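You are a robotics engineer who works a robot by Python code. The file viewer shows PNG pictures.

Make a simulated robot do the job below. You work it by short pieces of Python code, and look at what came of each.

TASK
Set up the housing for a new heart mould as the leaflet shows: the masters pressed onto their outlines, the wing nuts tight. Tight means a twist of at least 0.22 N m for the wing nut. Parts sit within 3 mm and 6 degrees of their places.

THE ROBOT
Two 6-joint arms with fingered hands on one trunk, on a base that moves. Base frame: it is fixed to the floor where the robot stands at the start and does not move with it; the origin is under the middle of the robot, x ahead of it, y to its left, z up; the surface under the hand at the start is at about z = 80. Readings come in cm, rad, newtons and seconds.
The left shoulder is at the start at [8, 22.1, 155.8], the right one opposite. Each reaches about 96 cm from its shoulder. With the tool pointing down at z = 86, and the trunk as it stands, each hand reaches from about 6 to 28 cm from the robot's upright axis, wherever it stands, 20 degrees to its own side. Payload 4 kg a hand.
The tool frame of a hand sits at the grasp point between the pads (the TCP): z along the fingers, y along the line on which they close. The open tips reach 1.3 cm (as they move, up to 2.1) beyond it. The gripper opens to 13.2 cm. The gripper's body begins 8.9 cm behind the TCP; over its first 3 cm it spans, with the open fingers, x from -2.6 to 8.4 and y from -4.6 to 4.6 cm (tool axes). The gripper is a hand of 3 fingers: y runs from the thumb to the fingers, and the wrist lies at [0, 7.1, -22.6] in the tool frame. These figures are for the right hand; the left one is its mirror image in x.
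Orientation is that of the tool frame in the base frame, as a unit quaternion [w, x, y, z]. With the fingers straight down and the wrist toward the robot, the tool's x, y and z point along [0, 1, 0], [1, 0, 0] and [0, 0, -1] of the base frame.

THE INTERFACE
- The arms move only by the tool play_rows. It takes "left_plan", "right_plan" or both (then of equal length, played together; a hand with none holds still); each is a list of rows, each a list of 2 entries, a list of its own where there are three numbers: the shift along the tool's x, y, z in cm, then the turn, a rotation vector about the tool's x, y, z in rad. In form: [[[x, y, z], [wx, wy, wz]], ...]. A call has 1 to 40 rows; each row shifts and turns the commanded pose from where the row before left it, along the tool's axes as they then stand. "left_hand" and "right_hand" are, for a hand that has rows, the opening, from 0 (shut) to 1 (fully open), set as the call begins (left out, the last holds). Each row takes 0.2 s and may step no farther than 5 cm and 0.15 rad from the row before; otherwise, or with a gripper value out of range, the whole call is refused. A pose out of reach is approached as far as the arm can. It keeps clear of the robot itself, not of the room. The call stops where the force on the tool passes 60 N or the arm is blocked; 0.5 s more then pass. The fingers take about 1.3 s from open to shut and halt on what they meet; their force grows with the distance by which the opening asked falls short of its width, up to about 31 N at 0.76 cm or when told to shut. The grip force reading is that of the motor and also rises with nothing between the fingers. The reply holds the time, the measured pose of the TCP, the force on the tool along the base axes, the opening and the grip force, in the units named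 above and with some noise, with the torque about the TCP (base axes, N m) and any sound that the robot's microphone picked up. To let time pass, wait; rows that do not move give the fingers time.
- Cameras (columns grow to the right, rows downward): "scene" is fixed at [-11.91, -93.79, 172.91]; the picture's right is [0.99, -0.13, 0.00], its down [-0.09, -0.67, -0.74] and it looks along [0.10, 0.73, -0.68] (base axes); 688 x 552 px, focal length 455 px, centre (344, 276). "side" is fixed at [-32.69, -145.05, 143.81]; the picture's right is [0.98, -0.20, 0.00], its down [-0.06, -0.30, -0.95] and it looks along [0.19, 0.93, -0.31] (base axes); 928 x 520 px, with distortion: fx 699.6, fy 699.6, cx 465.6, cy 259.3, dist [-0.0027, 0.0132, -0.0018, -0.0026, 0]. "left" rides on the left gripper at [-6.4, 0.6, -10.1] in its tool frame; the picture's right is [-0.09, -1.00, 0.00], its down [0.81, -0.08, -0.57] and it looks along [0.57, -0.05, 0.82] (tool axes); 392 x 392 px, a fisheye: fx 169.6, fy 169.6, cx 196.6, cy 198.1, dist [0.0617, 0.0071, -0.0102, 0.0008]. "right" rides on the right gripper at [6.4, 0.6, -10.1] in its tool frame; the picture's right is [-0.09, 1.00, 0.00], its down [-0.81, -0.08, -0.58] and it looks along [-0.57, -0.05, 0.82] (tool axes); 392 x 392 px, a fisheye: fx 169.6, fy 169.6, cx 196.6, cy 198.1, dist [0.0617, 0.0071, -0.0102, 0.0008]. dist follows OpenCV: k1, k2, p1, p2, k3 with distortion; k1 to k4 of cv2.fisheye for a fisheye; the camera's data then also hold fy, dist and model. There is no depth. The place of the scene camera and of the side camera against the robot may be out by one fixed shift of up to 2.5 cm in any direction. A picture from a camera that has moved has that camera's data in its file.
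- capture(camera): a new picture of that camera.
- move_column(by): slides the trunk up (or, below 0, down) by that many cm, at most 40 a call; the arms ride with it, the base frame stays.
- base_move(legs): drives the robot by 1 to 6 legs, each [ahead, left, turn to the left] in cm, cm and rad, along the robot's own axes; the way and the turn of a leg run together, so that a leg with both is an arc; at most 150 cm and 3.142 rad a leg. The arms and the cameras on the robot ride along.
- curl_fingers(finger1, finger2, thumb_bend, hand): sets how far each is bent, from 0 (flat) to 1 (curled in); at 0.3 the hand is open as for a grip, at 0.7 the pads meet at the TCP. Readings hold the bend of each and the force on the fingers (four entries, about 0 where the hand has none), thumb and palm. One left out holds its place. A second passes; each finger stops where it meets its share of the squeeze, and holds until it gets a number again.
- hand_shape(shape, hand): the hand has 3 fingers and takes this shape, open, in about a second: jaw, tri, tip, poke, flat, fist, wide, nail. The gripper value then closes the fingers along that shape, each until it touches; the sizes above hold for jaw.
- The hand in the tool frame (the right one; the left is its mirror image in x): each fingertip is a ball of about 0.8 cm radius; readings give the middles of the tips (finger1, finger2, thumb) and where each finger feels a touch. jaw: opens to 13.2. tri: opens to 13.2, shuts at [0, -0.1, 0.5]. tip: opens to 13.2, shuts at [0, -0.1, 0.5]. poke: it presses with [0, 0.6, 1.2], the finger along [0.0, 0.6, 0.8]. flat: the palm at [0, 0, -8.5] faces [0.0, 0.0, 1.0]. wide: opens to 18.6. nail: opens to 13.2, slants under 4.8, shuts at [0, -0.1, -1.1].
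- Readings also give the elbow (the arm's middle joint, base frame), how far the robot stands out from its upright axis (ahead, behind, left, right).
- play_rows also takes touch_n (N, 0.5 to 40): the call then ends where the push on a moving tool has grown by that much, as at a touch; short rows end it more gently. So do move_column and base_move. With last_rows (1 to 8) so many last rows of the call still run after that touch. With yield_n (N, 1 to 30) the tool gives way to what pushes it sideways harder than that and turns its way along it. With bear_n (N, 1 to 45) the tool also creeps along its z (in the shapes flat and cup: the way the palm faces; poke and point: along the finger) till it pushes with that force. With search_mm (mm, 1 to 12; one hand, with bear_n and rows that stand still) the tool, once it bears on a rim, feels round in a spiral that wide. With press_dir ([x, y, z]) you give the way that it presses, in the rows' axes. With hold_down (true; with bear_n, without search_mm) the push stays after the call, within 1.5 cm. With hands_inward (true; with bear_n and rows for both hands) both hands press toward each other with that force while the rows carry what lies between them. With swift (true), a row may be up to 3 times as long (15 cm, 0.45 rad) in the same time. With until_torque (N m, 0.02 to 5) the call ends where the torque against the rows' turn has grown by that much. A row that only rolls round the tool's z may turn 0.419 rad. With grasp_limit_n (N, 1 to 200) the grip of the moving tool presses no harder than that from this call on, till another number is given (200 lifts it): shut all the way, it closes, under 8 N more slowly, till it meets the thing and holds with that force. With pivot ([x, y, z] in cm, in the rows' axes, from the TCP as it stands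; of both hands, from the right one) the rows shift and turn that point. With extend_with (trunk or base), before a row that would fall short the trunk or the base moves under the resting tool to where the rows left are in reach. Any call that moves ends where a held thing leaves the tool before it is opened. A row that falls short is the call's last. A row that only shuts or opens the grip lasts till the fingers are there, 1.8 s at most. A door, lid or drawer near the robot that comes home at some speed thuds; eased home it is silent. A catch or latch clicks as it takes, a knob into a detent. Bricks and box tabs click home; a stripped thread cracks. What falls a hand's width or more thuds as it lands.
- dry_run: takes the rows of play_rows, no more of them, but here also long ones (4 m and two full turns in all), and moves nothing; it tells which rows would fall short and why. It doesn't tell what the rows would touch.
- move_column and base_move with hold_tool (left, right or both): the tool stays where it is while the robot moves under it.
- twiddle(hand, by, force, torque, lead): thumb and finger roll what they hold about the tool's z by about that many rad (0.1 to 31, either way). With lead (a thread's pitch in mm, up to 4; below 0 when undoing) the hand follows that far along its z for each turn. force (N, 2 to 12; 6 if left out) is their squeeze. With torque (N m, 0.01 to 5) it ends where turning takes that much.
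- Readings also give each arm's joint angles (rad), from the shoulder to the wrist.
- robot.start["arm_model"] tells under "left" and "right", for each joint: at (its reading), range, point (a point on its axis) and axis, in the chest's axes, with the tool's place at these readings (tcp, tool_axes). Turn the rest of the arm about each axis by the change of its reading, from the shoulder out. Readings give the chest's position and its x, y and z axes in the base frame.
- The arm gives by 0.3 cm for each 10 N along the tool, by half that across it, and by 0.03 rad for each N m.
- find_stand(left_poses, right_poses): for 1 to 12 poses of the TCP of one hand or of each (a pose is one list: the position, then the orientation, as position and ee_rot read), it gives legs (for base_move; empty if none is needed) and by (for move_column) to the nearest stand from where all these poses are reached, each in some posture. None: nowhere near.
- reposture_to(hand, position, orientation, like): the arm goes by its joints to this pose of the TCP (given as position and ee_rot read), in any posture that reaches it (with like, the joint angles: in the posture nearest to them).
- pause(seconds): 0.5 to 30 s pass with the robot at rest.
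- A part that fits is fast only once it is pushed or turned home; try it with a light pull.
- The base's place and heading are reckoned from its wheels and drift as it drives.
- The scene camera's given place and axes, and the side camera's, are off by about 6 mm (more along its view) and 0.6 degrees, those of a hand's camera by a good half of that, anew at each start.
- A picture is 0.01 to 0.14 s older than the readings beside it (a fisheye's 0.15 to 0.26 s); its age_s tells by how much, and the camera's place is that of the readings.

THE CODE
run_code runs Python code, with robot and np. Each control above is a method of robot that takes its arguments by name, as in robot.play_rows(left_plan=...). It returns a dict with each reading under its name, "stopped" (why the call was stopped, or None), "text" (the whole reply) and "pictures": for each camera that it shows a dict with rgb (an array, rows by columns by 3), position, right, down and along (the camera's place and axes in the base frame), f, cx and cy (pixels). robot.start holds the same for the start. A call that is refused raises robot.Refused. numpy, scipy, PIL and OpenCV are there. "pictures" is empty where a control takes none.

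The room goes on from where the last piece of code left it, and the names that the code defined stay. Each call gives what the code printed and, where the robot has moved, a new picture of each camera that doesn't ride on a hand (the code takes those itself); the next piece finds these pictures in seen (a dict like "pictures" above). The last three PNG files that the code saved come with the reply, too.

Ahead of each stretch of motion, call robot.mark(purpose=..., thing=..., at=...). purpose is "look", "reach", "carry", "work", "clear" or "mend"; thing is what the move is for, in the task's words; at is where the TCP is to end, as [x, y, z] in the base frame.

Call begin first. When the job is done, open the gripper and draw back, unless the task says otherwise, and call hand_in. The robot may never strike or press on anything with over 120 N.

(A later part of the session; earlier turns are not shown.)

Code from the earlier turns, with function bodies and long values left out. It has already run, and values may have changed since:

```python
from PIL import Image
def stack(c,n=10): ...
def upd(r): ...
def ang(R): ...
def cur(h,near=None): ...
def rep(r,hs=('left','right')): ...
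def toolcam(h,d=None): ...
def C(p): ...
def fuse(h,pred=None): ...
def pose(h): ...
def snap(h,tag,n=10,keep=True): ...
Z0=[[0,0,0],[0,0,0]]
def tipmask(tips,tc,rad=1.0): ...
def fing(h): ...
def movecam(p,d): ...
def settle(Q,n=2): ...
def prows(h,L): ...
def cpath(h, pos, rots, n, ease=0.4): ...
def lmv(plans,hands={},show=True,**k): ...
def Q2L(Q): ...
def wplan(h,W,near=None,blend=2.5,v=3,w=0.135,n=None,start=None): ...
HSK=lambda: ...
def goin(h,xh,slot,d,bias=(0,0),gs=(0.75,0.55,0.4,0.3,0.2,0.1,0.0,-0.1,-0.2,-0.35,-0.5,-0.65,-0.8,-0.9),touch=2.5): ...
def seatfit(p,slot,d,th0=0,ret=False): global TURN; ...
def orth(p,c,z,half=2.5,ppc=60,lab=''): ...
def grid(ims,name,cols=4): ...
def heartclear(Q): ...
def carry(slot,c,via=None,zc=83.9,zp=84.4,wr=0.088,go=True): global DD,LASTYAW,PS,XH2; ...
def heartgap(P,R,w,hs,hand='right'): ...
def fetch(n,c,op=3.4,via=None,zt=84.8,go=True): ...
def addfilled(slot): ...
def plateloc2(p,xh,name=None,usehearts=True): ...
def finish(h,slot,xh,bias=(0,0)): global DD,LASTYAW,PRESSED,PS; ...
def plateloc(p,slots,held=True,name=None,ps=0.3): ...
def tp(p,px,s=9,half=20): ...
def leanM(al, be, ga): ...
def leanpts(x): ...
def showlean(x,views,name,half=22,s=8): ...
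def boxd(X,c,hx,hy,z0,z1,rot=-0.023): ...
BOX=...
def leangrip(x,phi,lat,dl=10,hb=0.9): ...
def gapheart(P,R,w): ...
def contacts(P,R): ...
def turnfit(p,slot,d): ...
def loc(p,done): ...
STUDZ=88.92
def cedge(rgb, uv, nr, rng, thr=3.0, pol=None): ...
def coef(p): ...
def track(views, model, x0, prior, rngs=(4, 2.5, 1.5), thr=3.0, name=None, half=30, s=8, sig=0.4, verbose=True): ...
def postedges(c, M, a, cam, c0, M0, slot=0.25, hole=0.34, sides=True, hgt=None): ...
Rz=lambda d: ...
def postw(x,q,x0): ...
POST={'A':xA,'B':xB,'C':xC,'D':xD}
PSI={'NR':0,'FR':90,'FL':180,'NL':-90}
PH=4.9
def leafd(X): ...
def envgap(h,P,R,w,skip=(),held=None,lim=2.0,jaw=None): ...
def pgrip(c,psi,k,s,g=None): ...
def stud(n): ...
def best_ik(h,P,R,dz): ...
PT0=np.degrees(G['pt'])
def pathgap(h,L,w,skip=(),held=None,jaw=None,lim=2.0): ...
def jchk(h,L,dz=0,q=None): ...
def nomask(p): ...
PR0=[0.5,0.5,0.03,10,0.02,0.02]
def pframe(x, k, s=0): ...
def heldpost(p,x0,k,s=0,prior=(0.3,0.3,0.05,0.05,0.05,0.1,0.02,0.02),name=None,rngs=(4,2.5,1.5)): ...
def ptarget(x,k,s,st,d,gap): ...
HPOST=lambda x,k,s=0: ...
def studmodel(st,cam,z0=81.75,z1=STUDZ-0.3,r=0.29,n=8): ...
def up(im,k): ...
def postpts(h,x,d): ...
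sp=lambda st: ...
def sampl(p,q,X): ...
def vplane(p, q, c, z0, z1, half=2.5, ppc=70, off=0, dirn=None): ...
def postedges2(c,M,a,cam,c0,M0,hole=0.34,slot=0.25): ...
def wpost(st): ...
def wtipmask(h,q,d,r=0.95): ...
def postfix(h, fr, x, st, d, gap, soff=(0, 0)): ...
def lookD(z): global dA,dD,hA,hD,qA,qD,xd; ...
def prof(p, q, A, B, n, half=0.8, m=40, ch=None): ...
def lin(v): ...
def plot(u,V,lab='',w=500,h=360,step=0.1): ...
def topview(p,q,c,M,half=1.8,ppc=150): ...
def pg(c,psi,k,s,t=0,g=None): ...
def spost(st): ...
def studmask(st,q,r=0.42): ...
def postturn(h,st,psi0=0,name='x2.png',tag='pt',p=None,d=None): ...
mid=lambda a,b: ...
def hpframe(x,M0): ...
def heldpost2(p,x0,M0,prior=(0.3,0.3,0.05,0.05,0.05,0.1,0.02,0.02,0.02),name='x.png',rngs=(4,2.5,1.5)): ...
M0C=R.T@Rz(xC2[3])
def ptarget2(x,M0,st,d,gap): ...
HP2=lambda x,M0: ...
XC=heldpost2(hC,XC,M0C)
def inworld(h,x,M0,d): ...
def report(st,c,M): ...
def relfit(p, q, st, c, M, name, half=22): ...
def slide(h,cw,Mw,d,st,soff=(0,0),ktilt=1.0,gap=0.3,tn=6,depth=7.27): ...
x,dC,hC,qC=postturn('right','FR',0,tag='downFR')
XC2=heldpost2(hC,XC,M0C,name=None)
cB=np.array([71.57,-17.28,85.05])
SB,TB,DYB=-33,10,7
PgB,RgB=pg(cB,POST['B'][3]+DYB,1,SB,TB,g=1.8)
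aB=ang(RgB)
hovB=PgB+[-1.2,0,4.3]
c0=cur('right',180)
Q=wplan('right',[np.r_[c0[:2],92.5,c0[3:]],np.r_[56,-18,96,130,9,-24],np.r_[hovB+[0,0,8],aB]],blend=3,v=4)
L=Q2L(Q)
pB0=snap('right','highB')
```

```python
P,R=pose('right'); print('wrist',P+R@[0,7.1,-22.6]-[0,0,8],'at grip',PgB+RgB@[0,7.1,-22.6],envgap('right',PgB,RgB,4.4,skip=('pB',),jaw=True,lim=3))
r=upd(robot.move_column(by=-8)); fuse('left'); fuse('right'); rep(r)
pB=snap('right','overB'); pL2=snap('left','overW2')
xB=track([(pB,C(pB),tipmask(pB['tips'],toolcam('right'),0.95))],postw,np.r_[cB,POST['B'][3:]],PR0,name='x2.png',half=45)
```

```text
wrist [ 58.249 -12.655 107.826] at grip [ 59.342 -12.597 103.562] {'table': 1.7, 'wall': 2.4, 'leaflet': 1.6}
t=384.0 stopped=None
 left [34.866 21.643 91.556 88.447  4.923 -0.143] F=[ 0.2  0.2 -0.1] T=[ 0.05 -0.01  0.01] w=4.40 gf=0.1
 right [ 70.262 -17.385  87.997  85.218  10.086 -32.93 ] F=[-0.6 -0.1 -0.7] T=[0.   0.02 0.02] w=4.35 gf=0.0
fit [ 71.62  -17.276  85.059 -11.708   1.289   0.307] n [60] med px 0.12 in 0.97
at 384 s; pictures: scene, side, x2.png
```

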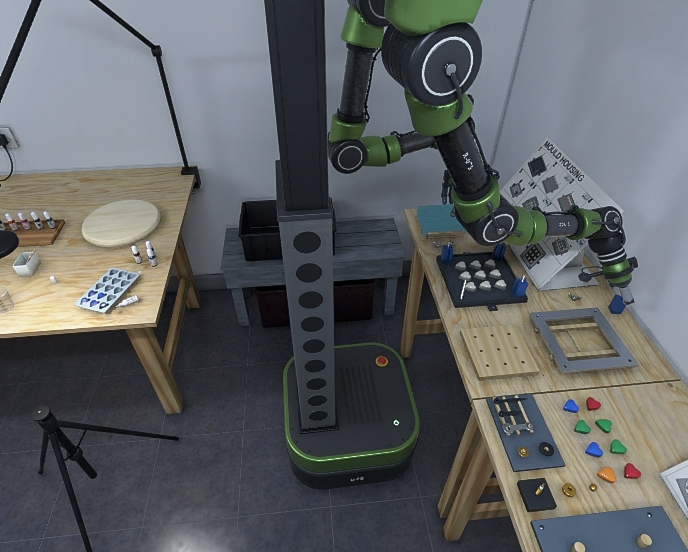

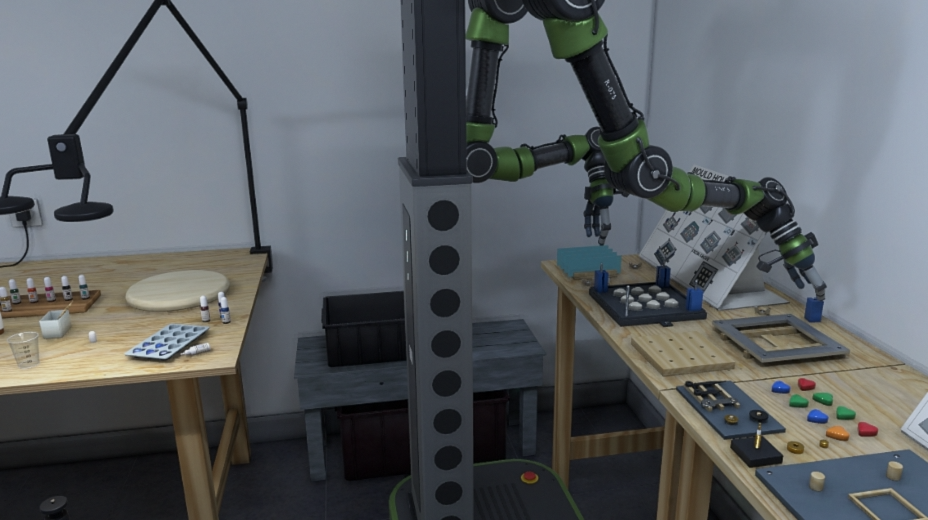

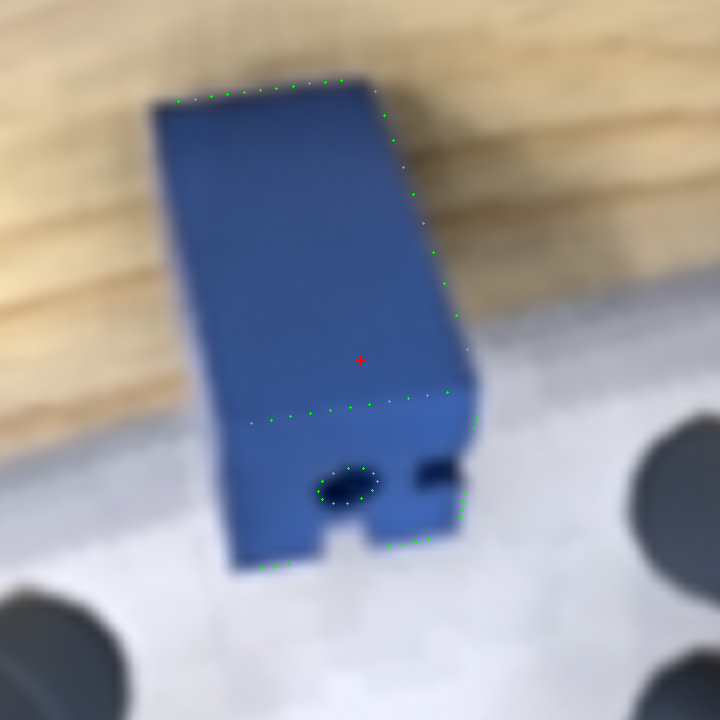

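```python
PgB,RgB=pg(xB[:3],xB[3]+DYB,1,SB,TB,g=1.75)
L=cpath('right',[(1,PgB)],[(1,RgB)],4)+[(PgB,RgB)]; jchk('right',L); print(pathgap('right',L,4.35,skip=('pB',),jaw=True))
r=lmv({'right':L})
pB2=snap('right','atB',keep=False); xB2=track([(pB2,C(pB2),tipmask(pB2['tips'],toolcam('right'),0.95))],postw,xB,PR0,name='x.png',half=45)
P,R=pose('right'); print('post top in tool',R.T@(xB2[:3]-P),'wanted',RgB.T@(xB[:3]-PgB))
```

```text
right n 5 bad [] margins [1.683 1.566 0.659 2.067 0.853 2.189] end [-0.183  0.509  0.694 -0.795 -1.031 -0.684] dq 0.1
{'table': 1.8, 'leaflet': 1.6}
t=385.4 stopped=None
 right [ 71.41  -17.313  83.707  85.229  10.047 -32.985] F=[-0.4  0.7  0.1] T=[-0.03  0.01 -0.01] w=4.35 gf=0.1
fit [ 71.67  -17.229  85.101 -12.101   1.278   0.308] n [60] med px 0.12 in 0.98
post top in tool [-0.948  0.348 -0.999] wanted [-0.939  0.304 -0.945]
at 385 s; pictures: scene, side, x.png
```

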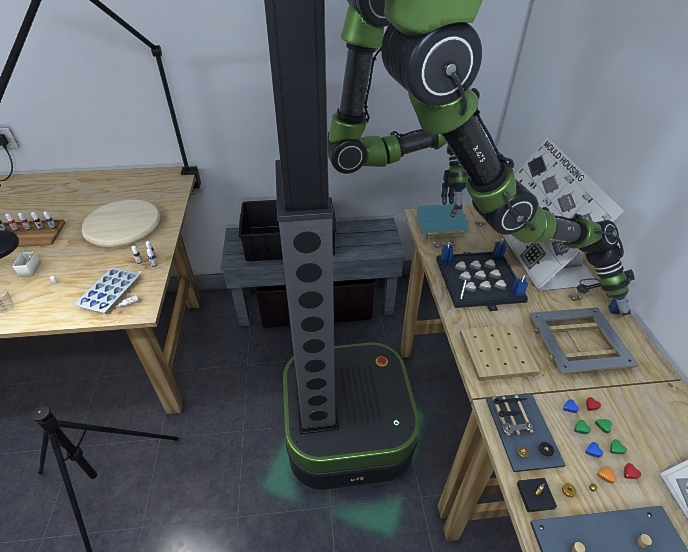

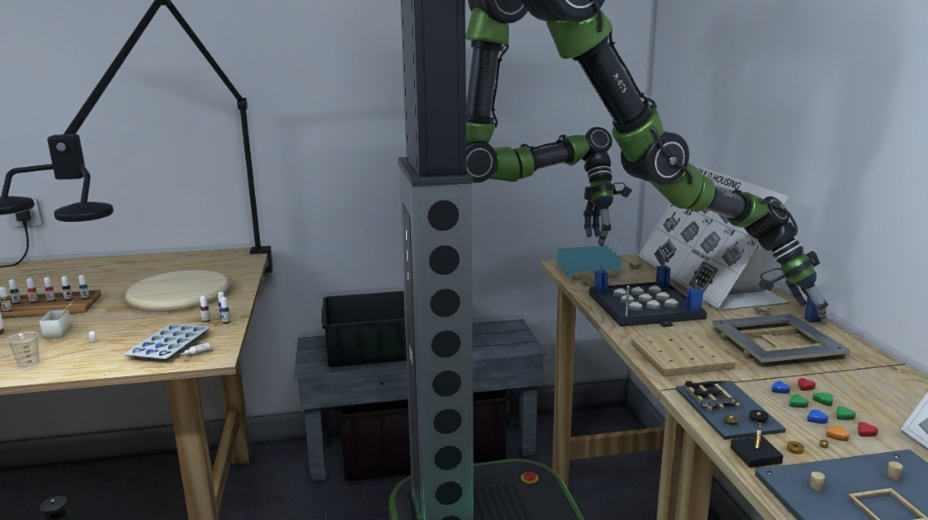

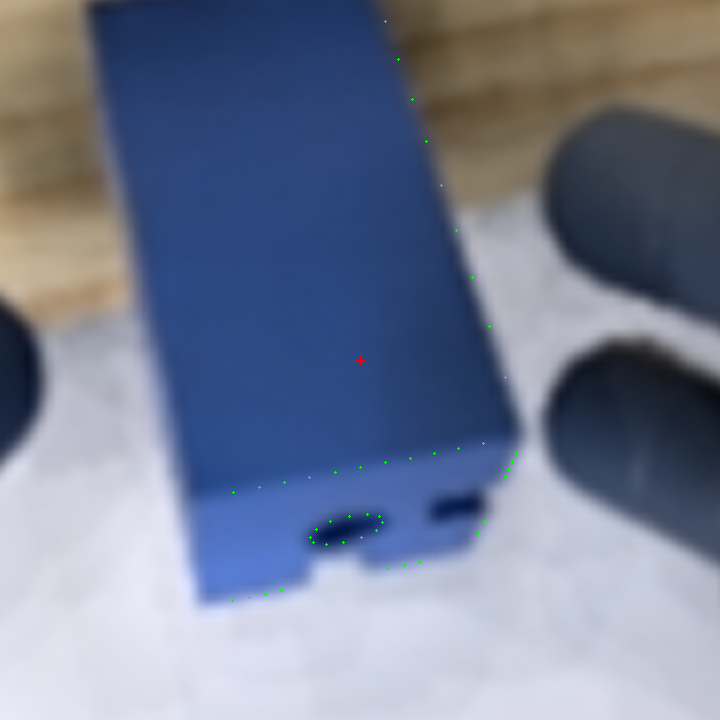

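```python
r=lmv({'right':[Z0]},{'right':0},grasp_limit_n=14); fing('right')
P,R=pose('right'); M0B=R.T@Rz(xB2[3]+DYB); XB=np.r_[R.T@(xB2[:3]-P),0,0,0,1.285,0.32,0.245]
pB3=snap('right','gripB',keep=False); XB=heldpost2(pB3,XB,M0B,name='x2.png')
```

```text
t=387.2 stopped=None
 right [ 71.426 -17.302  83.689  85.201  10.063 -32.965] F=[0.7 0.4 0.3] T=[-0.01 -0.01 -0.02] w=2.36 gf=13.9
 ff [5.6, 7.0, 0.0, 0.1, 12.5, 0.1] tips [[1.22, 1.95, 0.49], [-1.16, 1.8, 0.52], [0.03, -2.07, 0.35]] ['right_touch: [[1.12, 1.44, 0.39], [-1.13, 1.31, 0.37], [0.07, -1.27, 0.45]]'] []
fit [-0.944  0.211 -1.083  0.039  0.01  -0.117  1.281  0.318  0.245] n [64] med px 0.14 in 0.98
top [-0.944  0.211 -1.083] bottom [ 1.73  -0.452  2.969] turn deg [ 2.245  0.594 -6.706]
at 387 s; pictures: scene, side, x2.png
```

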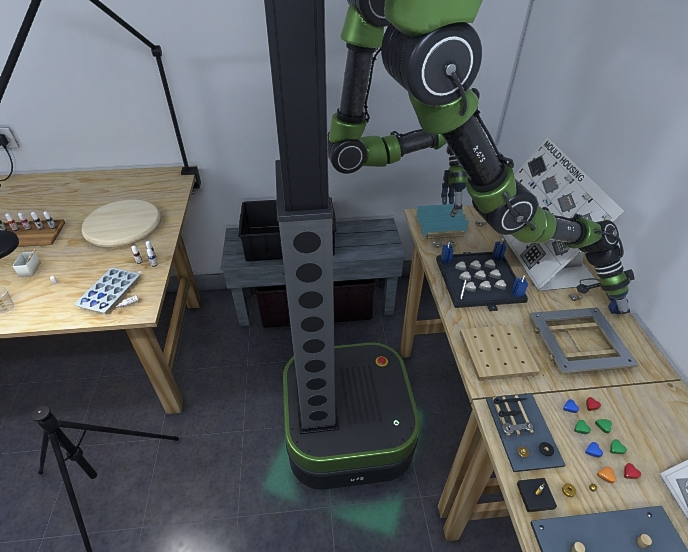

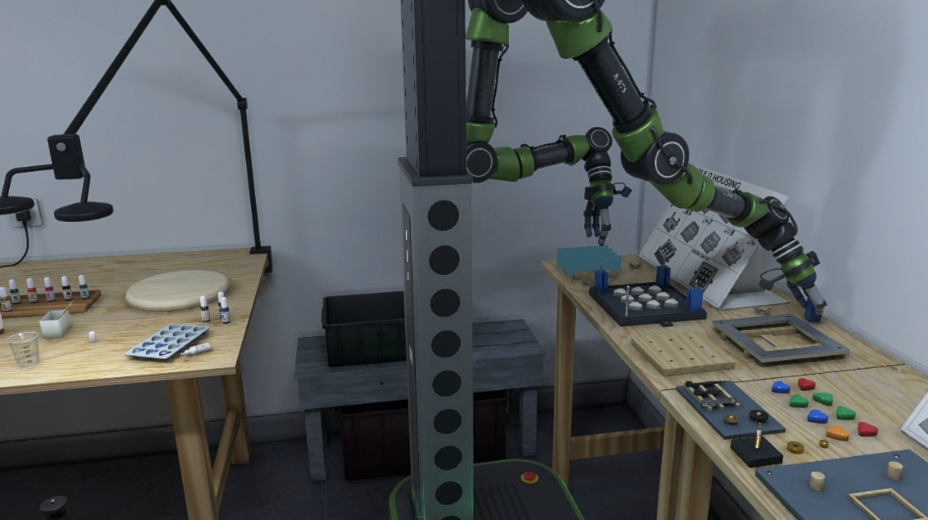

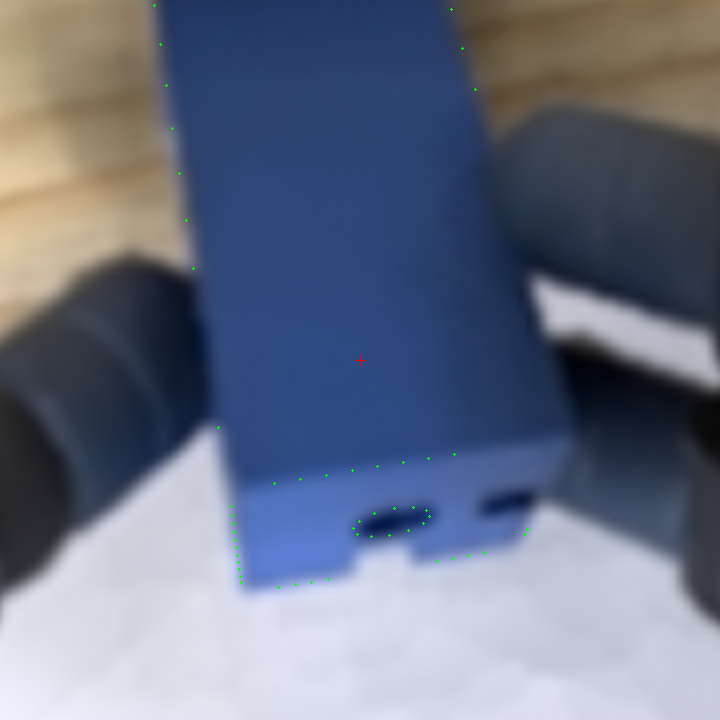

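```python
BOX.pop('pB',None)
robot.mark(purpose='carry',thing='corner post',at=[30.0,-8.7,85.2])
r=upd(robot.move_column(by=8)); fuse('left'); fuse('right'); rep(r); fing('right')
pB3=snap('right','liftB',keep=False); XB=heldpost2(pB3,XB,M0B,name=None)
P1,R1=ptarget2(XB,M0B,'NR',np.array([-0.08,-0.03,-0.06]),0.55); a1=ang(R1); print(P1,a1)
Q=wplan('right',[np.r_[52,-17,94.5,90,10,-33],np.r_[P1+[0,0,1.6],a1],np.r_[P1,a1]],blend=4,v=3.8); L=Q2L(settle(Q))
jchk('right',L); print(pathgap('right',L[:-4],2.3,held=HP2(XB,M0B),jaw=True,lim=3))
print(robot.dry_run(right_plan=prows('right',L))['text'])
```

```text
t=388.8 stopped=None
 left [34.943 21.624 99.45  88.467  4.887 -0.102] F=[-1.1 -0.1  0.7] T=[0.03 0.   0.02] w=4.40 gf=0.1
 right [ 71.373 -17.348  91.735  85.147  10.096 -32.945] F=[-1.2 -0.1  0. ] T=[-0.04 -0.02 -0.05] w=2.36 gf=14.0
 ff [5.5, 6.9, 0.1, 0.0, 12.6, 0.0] tips [[1.22, 1.95, 0.49], [-1.16, 1.8, 0.52], [0.03, -2.07, 0.35]] ['right_touch: [[1.16, 1.42, 0.37], [-1.1, 1.33, 0.43], [0.03, -1.31, 0.46]]'] []
fit [-0.931  0.237 -1.087  0.017  0.002 -0.155  1.284  0.315  0.245] n [44] med px 0.11 in 1.0
top [-0.931  0.237 -1.087] bottom [ 1.704 -0.539  2.971] turn deg [ 0.949  0.108 -8.866]
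[30.107 -8.705 92.992] [ 97.835   9.109 -32.994]
right n 15 bad [] margins [0.829 0.65  0.654 2.098 0.419 2.105] end [-1.038 -0.496  1.867 -0.715 -1.582 -0.346] dq 0.21
{}
every row is in reach
right fingertips at the last pose, as now bent (base frame): [[29.0, -6.8, 92.0], [31.1, -6.9, 93.3], [30.5, -10.7, 92.2]]
at 389 s; pictures: scene, side
```

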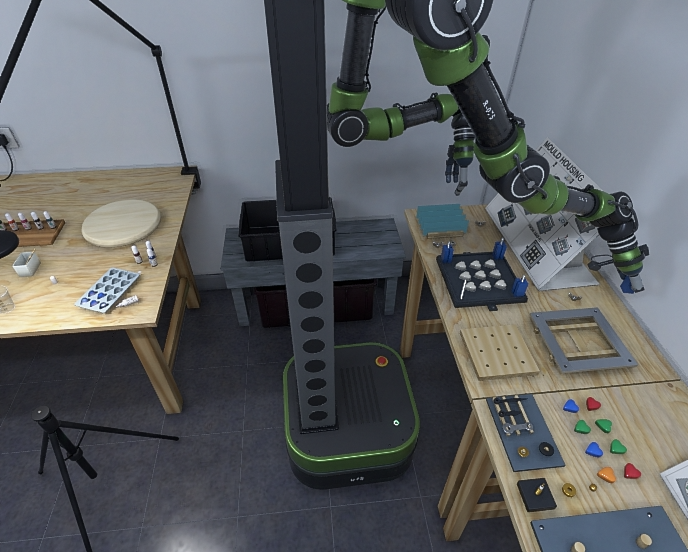

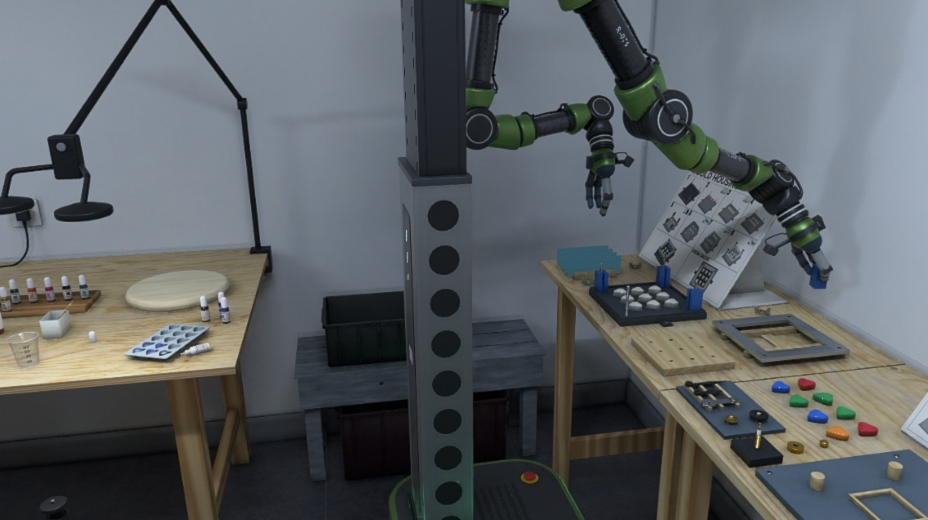

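```python
r=lmv({'right':L})
def postedges3(c,M,a,cam,c0,M0,hole=0.34,slot=0.25):
    # all edges whose neighbours on the post are hidden or well apart
    v=M0.T@(cam-c0); X=[];T=[]; ts=np.array([-0.95,-0.8,-0.65,-0.5,0.5,0.65,0.8,0.95]); ta=np.linspace(-0.95,0.95,11); D=np.linalg.norm(v)
    N=[np.array([np.cos(k*np.pi/2),np.sin(k*np.pi/2),0]) for k in range(4)]; vis=[v@n-1.25 for n in N]; thin=[0<w<0.17*D for w in vis]
    for k in range(4):
        n=N[k]; t=N[(k+1)%4]; k2=(k+1)%4
        for u in (ts if k<2 else ta):
            if not thin[k]: X.append(n*a+t*u); T.append(t)
            if vis[k]>0 and not thin[k]: X.append(n*a+t*u-[0,0,PH]); T.append(t)
        if (vis[k]>0)!=(vis[k2]>0):
            for z in np.linspace(0.4,4.6,14): X.append(n*a+t*a-[0,0,z]); T.append([0,0,1.])
    for b in np.linspace(0,2*np.pi,12,endpoint=False): X.append([hole*np.cos(b),hole*np.sin(b),0]); T.append([-np.sin(b),np.cos(b),0])
    return np.array(X)@M.T+c,np.array(T)@M.T
def heldpost2(p,x0,M0,prior=(0.3,0.3,0.1,0.05,0.05,0.1,0.01,0.02,0.02),name='x.png',rngs=(4,2.5,1.5)):
    tc=toolcam(p['hand'])
    def mod(x,q,x0): return postedges3(*hpframe(x,M0),x[6],q['position'],*hpframe(x0,M0),hole=x[7],slot=x[8])
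    x=track([(p,tc,tipmask(p['tips'],tc,0.95))],mod,x0,prior,rngs=rngs,name=name,half=56,s=8,verbose=True); c,M=hpframe(x,M0)
    print('top',c,'bottom',c-M[:,2]*PH,'turn deg',np.degrees(x[3:6])); return x
hB=snap('right','hovNR'); dB=plateloc2(hB,None); XB=heldpost2(hB,XB,M0B); qB=movecam(hB,dB)
cw,Mw=inworld('right',XB,M0B,dB); report('NR',cw,Mw)
hL=snap('left','parkW',keep=False); dL=plateloc2(hL,None); qL=movecam(hL,dL)
sd=stack('side',10); sd['tag']='side'
ims=[vplane(p,q,stud('NR'),81,95,dirn=dn,off=off)[0] for p,q,dn,off in((hB,qB,(-1,0),0),(hB,qB,(-1,0),1.29),(hL,qL,None,0),(sd,C(sd),None,0))]
grid(ims,'x2.png',4); Image.fromarray(np.hstack([up(hB['rgb'],2),up(hL['rgb'],2)])).save('hov.png')
```

```text
t=392.6 stopped=None
 right [ 30.161  -8.753  92.914  97.902   8.982 -33.198] F=[-0.2  0.5 -0.2] T=[-0.01  0.02  0.01] w=2.27 gf=13.5
hand offset [-0.018 -0.084 -0.103] [-0.015 -0.006 -0.003] [42, 38, 33, 46, 38] med 0.11
fit [-0.915  0.09  -1.014  0.074  0.014 -0.147  1.291  0.322  0.245] n [57] med px 0.19 in 0.95
top [-0.915  0.09  -1.014] bottom [ 1.772 -0.401  3.054] turn deg [ 4.265  0.813 -8.399]
bottom off [0.096 0.042 0.345] turn [3.17  0.671 0.5  ]
hand offset [-0.149 -0.101  0.028] [-0.014  0.029 -0.003] [31, 31, 29, 29, 30, 31, 6, 29, 30] med 0.07
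at 393 s; pictures: scene, side, x.png, x2.png, hov.png
```

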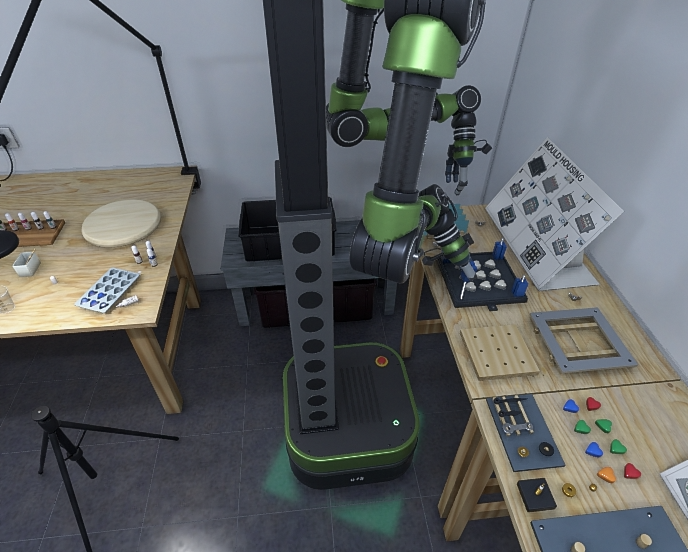

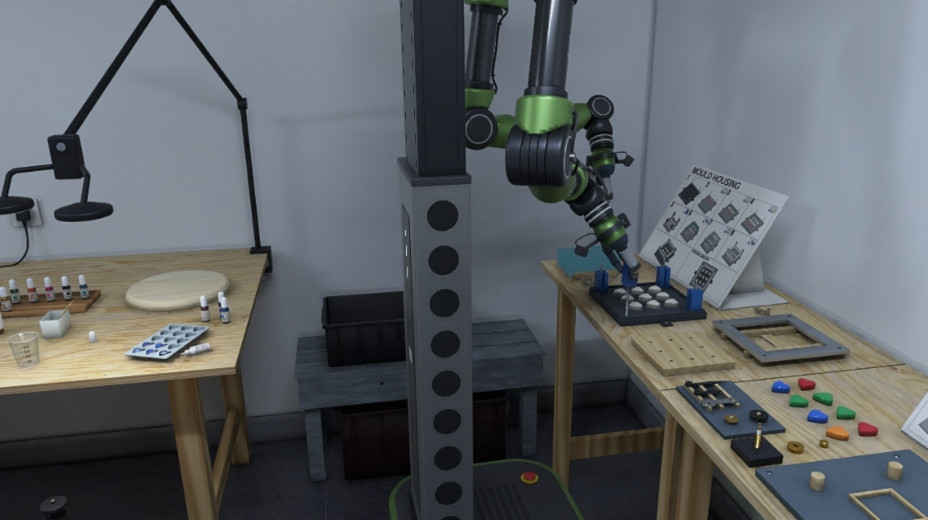

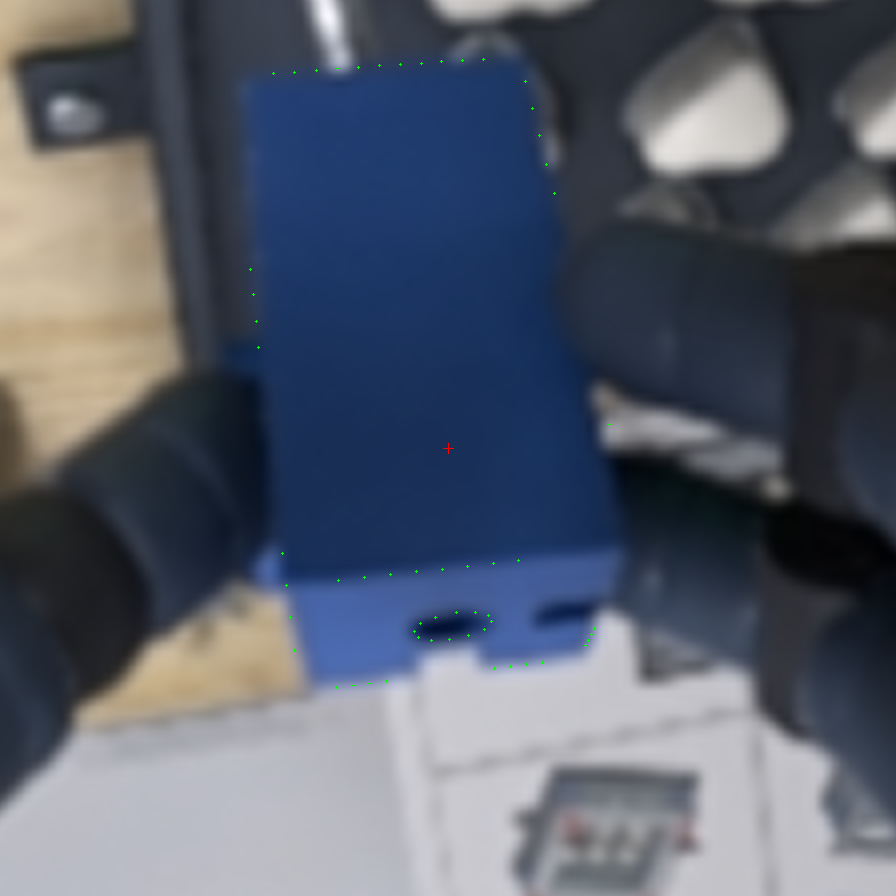

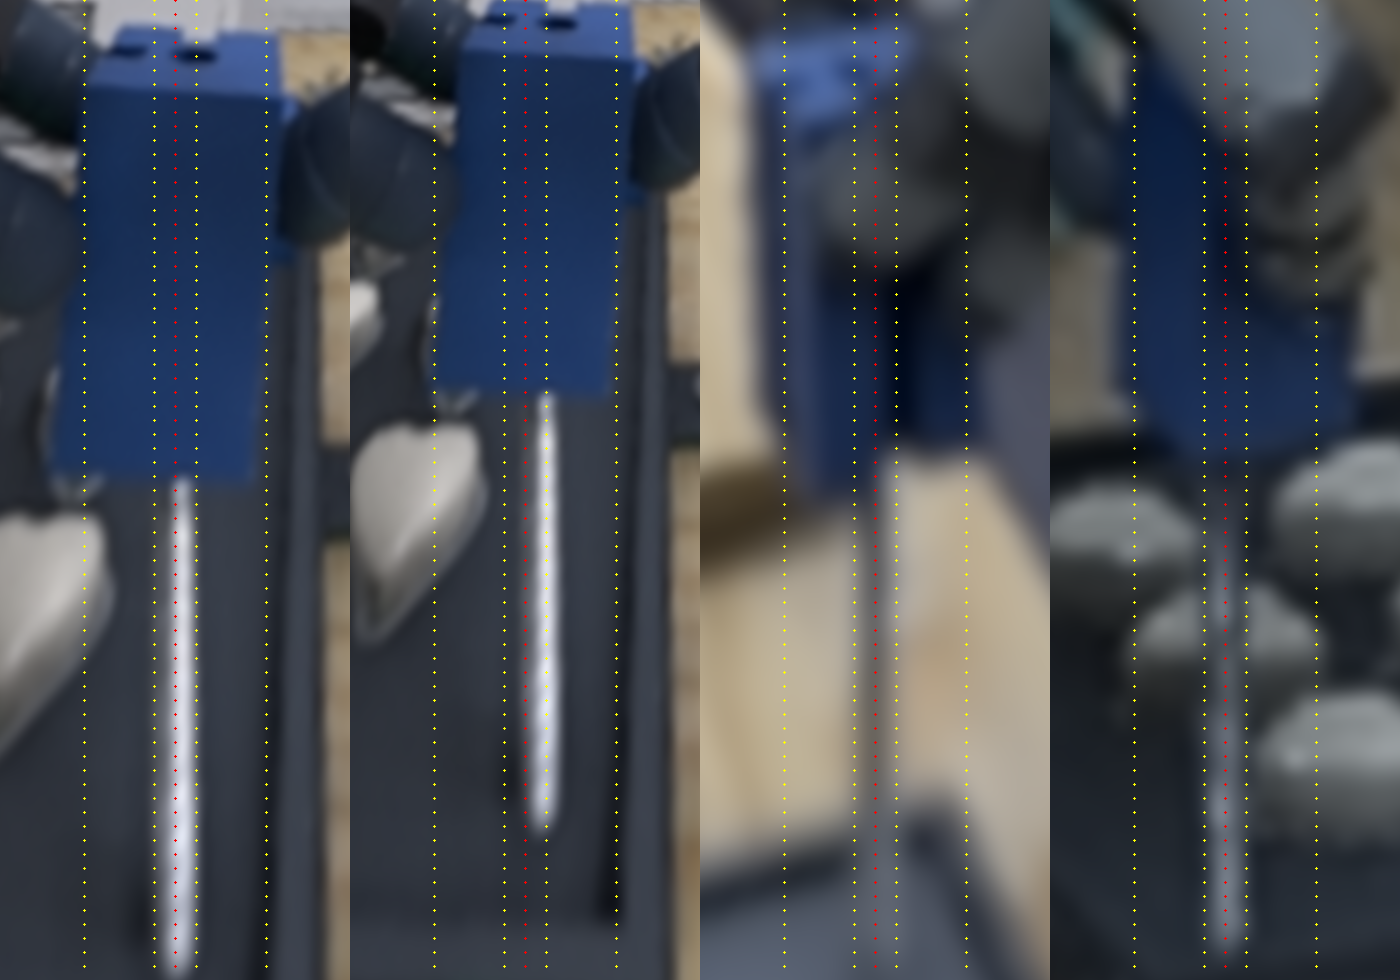

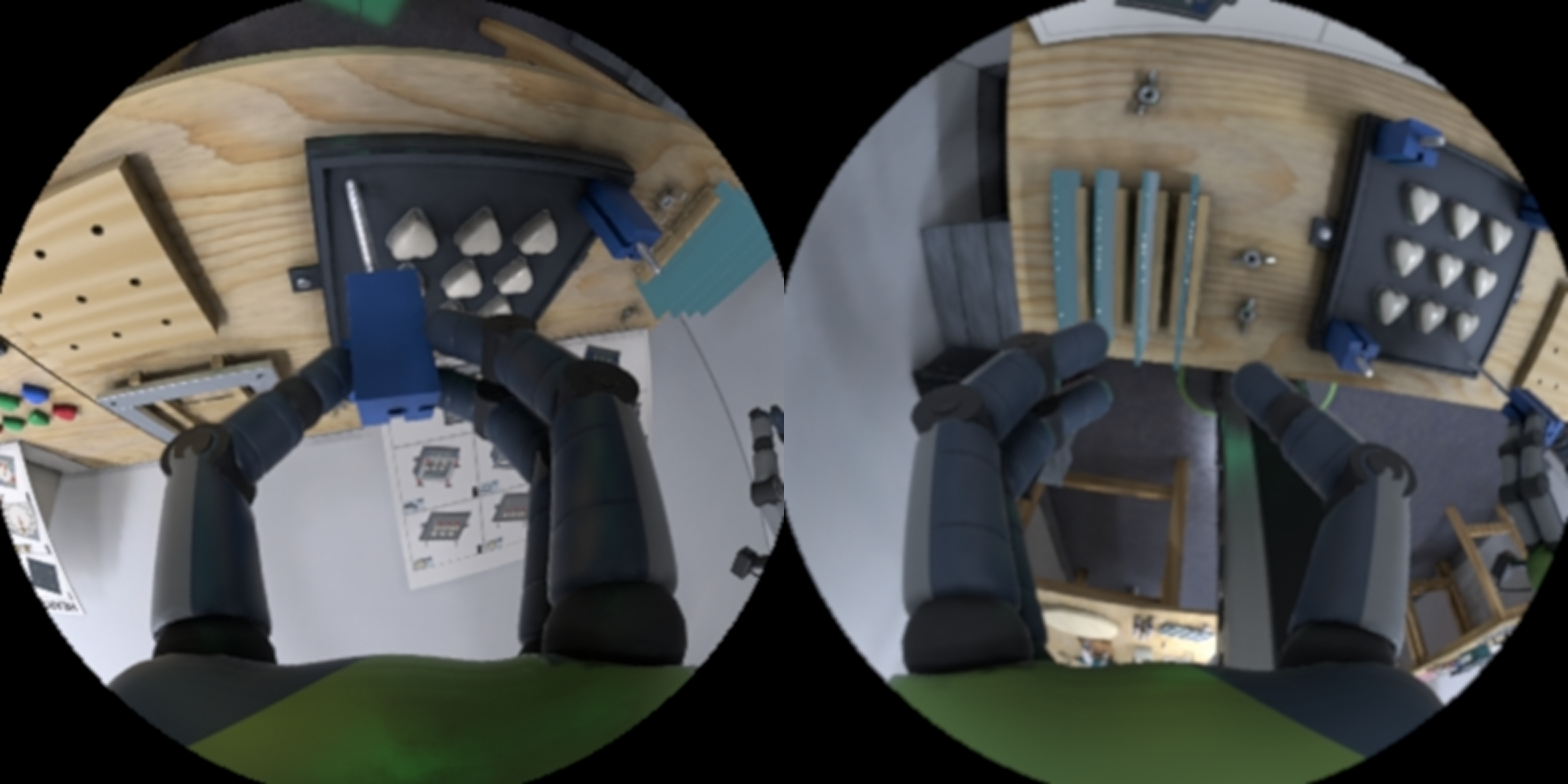

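```python
def chroma(p,w=(-1.0,0.0,1.0),gain=2.0):
    q=dict(p); a=np.asarray(p['rgb'],float); g=(a@np.array(w))*gain+100; q['rgb']=np.dstack([g]*3); return q
hBc=chroma(hB); KEEP=[hBc]
XB2=heldpost2(hBc,XB,M0B,prior=(0.3,0.3,0.1,0.05,0.05,0.1,0.01,0.02,0.02),rngs=(3,2,1.5)); cw2,Mw2=inworld('right',XB2,M0B,dB); report('NR',cw2,Mw2)
```

```text
fit [-0.936  0.083 -0.986  0.075  0.017 -0.133  1.307  0.326  0.245] n [56] med px 0.2 in 0.95
top [-0.936  0.083 -0.986] bottom [ 1.765 -0.406  3.074] turn deg [ 4.286  0.973 -7.645]
bottom off [0.113 0.042 0.332] turn [3.181 0.839 1.253]
at 393 s; pictures: x.png
```

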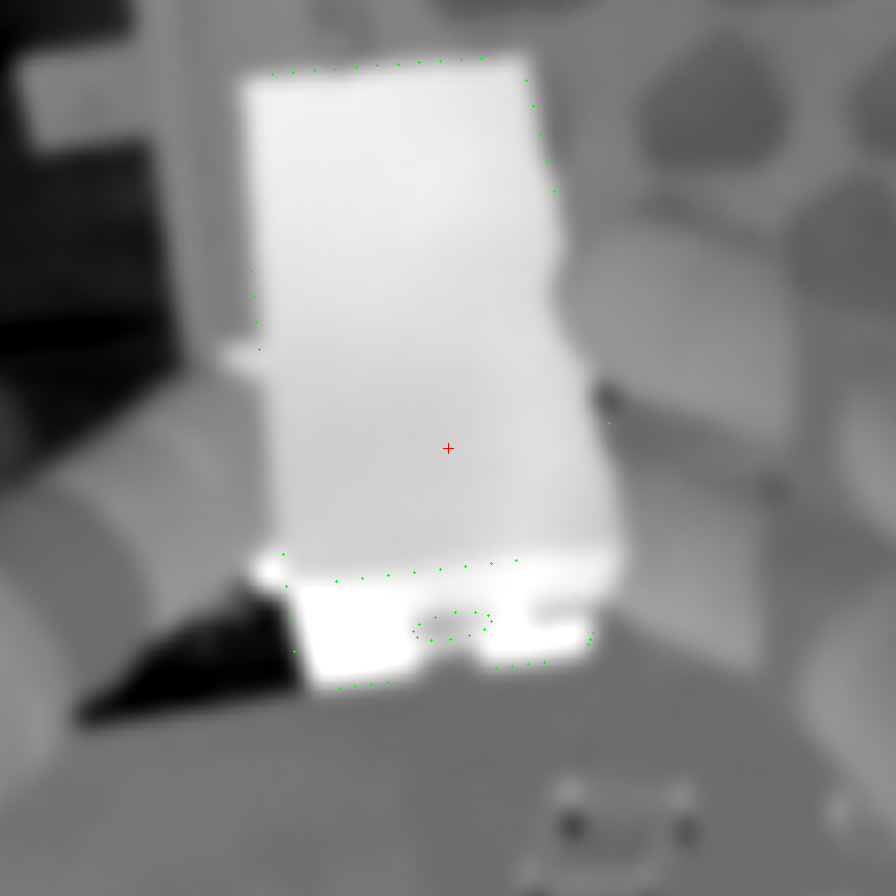

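```python
hBc.pop('_co',None)
for nm,p in(('rgb',hB),('chroma',hBc)):
    x=XB2.copy(); x[3]=0.1; x[1]=0.02; x[6]=1.29
    for it in range(2): x=heldpost2(p,x,M0B,prior=(0.3,0.3,0.1,0.05,0.05,0.1,0.01,0.02,0.02),rngs=(3,2,1.5),name=nm+'.png')
    cw2,Mw2=inworld('right',x,M0B,dB); report('NR',cw2,Mw2)
    if nm=='rgb': XB=x
```

```text
fit [-0.928  0.091 -0.984  0.093  0.015 -0.084  1.286  0.326  0.245] n [70] med px 0.14 in 0.97
top [-0.928  0.091 -0.984] bottom [ 1.772 -0.311  3.085] turn deg [ 5.328  0.856 -4.789]
fit [-0.924  0.09  -0.989  0.093  0.014 -0.083  1.285  0.326  0.245] n [70] med px 0.14 in 0.97
top [-0.924  0.09  -0.989] bottom [ 1.775 -0.309  3.081] turn deg [ 5.356  0.83  -4.737]
bottom off [0.096 0.137 0.336] turn [4.251 0.781 4.162]
fit [-0.932  0.074 -0.954  0.102  0.011 -0.083  1.282  0.327  0.245] n [70] med px 0.14 in 1.0
top [-0.932  0.074 -0.954] bottom [ 1.754 -0.286  3.128] turn deg [ 5.824  0.646 -4.777]
fit [-0.928  0.073 -0.959  0.102  0.011 -0.082  1.28   0.327  0.245] n [70] med px 0.14 in 1.0
top [-0.928  0.073 -0.959] bottom [ 1.756 -0.284  3.125] turn deg [ 5.863  0.623 -4.695]
bottom off [0.13  0.172 0.314] turn [4.769 0.603 4.206]
at 393 s; pictures: rgb.png, chroma.png
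```

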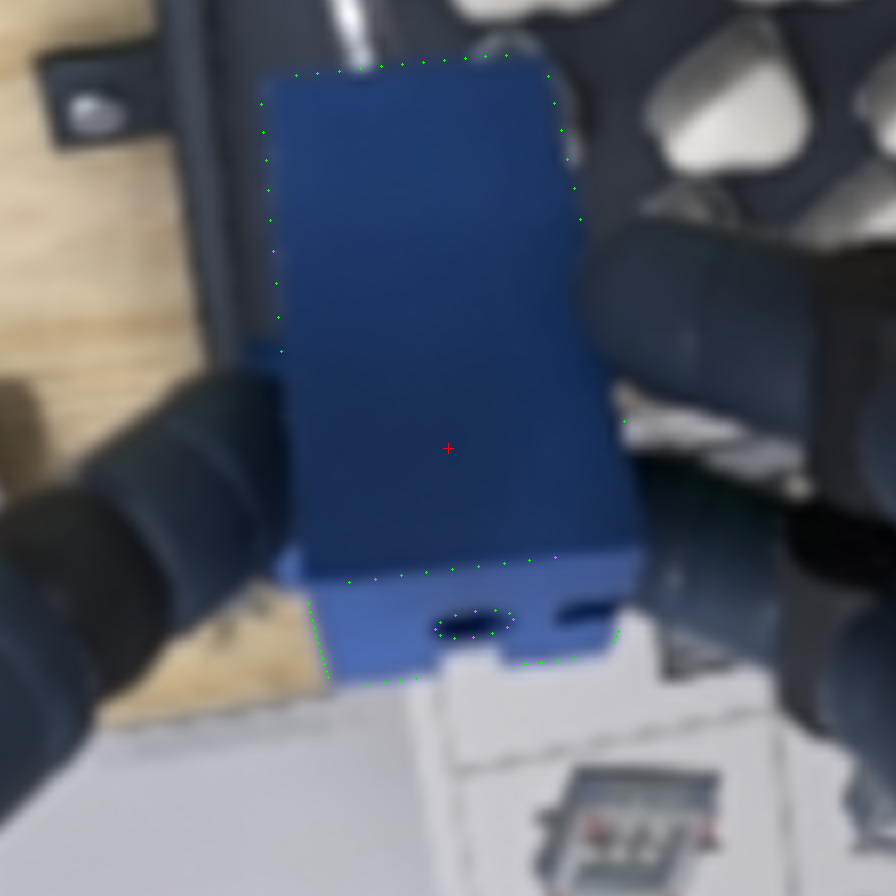

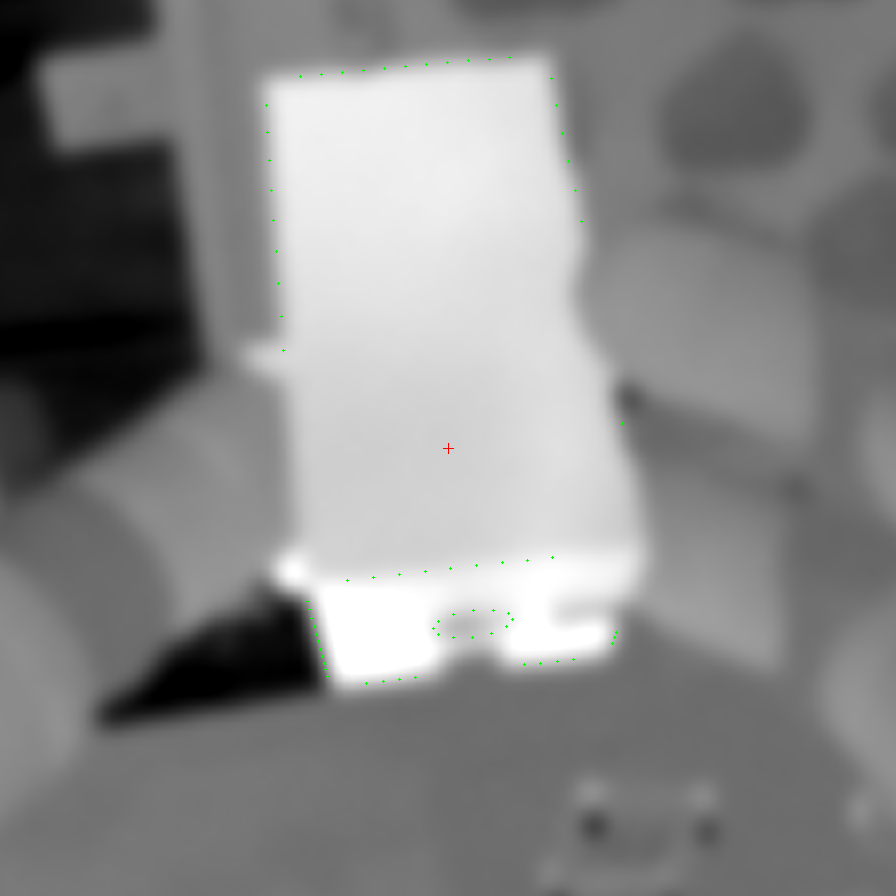

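```python
def right_it(h,cw,Mw,d,st,gap,soff=(0,0)):
    P,R=pose(h); b=cw-Mw[:,2]*PH; Q=Rz(PSI[st]+PT0)@Mw.T
    return Q@(P+d[:3]-b)+np.r_[stud(st)+soff,STUDZ+gap]-d[:3],Q@R
XB=(XB+x)/2; cw,Mw=inworld('right',XB,M0B,dB); P1,R1=right_it('right',cw,Mw,dB,'NR',0.25); print(P1,ang(R1))
L=cpath('right',[(1,P1)],[(1,R1)],2)+[(P1,R1)]; jchk('right',L); r=lmv({'right':L}); fing('right')
hB=snap('right','hovNR2'); dB=plateloc2(hB,None); qB=movecam(hB,dB)
for it in range(2): XB=heldpost2(hB,XB,M0B,rngs=(3,2,1.5))
cw,Mw=inworld('right',XB,M0B,dB); report('NR',cw,Mw)
hL=snap('left','parkW',keep=False); dL=plateloc2(hL,None); qL=movecam(hL,dL); sd=stack('side',10); sd['tag']='side'
grid([vplane(p,q,stud('NR'),81,95,dirn=dn,off=off)[0] for p,q,dn,off in((hB,qB,(-1,0),0),(hB,qB,(-1,0),1.29),(hL,qL,None,0),(sd,C(sd),None,0))],'x2.png',4)
```

```text
[29.994 -8.611 92.848] [ 93.743   4.426 -33.431]
right n 3 bad [] margins [0.764 0.688 0.739 2.129 0.286 2.696] end [-1.103 -0.433  1.799 -0.734 -1.721 -0.276] dq 0.08
t=393.6 stopped=None
 right [ 29.955  -8.615  92.748  93.84    4.513 -33.417] F=[ 0.2  0.3 -0.7] T=[-0.03  0.03  0.02] w=2.27 gf=14.1
 ff [5.5, 6.7, 0.0, 0.1, 12.3, 0.0] tips [[1.18, 1.87, 0.35], [-1.16, 1.8, 0.52], [0.03, -2.03, 0.42]] ['right_touch: [[1.16, 1.38, 0.42], [-1.04, 1.19, 0.46], [-0.05, -1.34, 0.35]]'] []
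hand offset [-0.046 -0.006 -0.04 ] [0.01  0.003 0.001] [41, 37, 22, 33, 44, 37] med 0.09
fit [-0.916  0.073 -0.997  0.102  0.013 -0.07   1.285  0.323  0.245] n [70] med px 0.16 in 0.96
top [-0.916  0.073 -0.997] bottom [ 1.78  -0.285  3.079] turn deg [ 5.848  0.749 -3.995]
fit [-0.917  0.073 -0.996  0.102  0.013 -0.069  1.286  0.322  0.245] n [70] med px 0.17 in 0.96
top [-0.917  0.073 -0.996] bottom [ 1.779 -0.285  3.08 ] turn deg [ 5.84   0.752 -3.982]
bottom off [-0.094  0.088  0.226] turn [0.311 0.084 0.831]
hand offset [-0.126 -0.076  0.015] [ 0.     0.028 -0.004] [31, 31, 29, 29, 30, 31, 11, 29, 30] med 0.06
at 394 s; pictures: scene, side, x.png, x2.png
```

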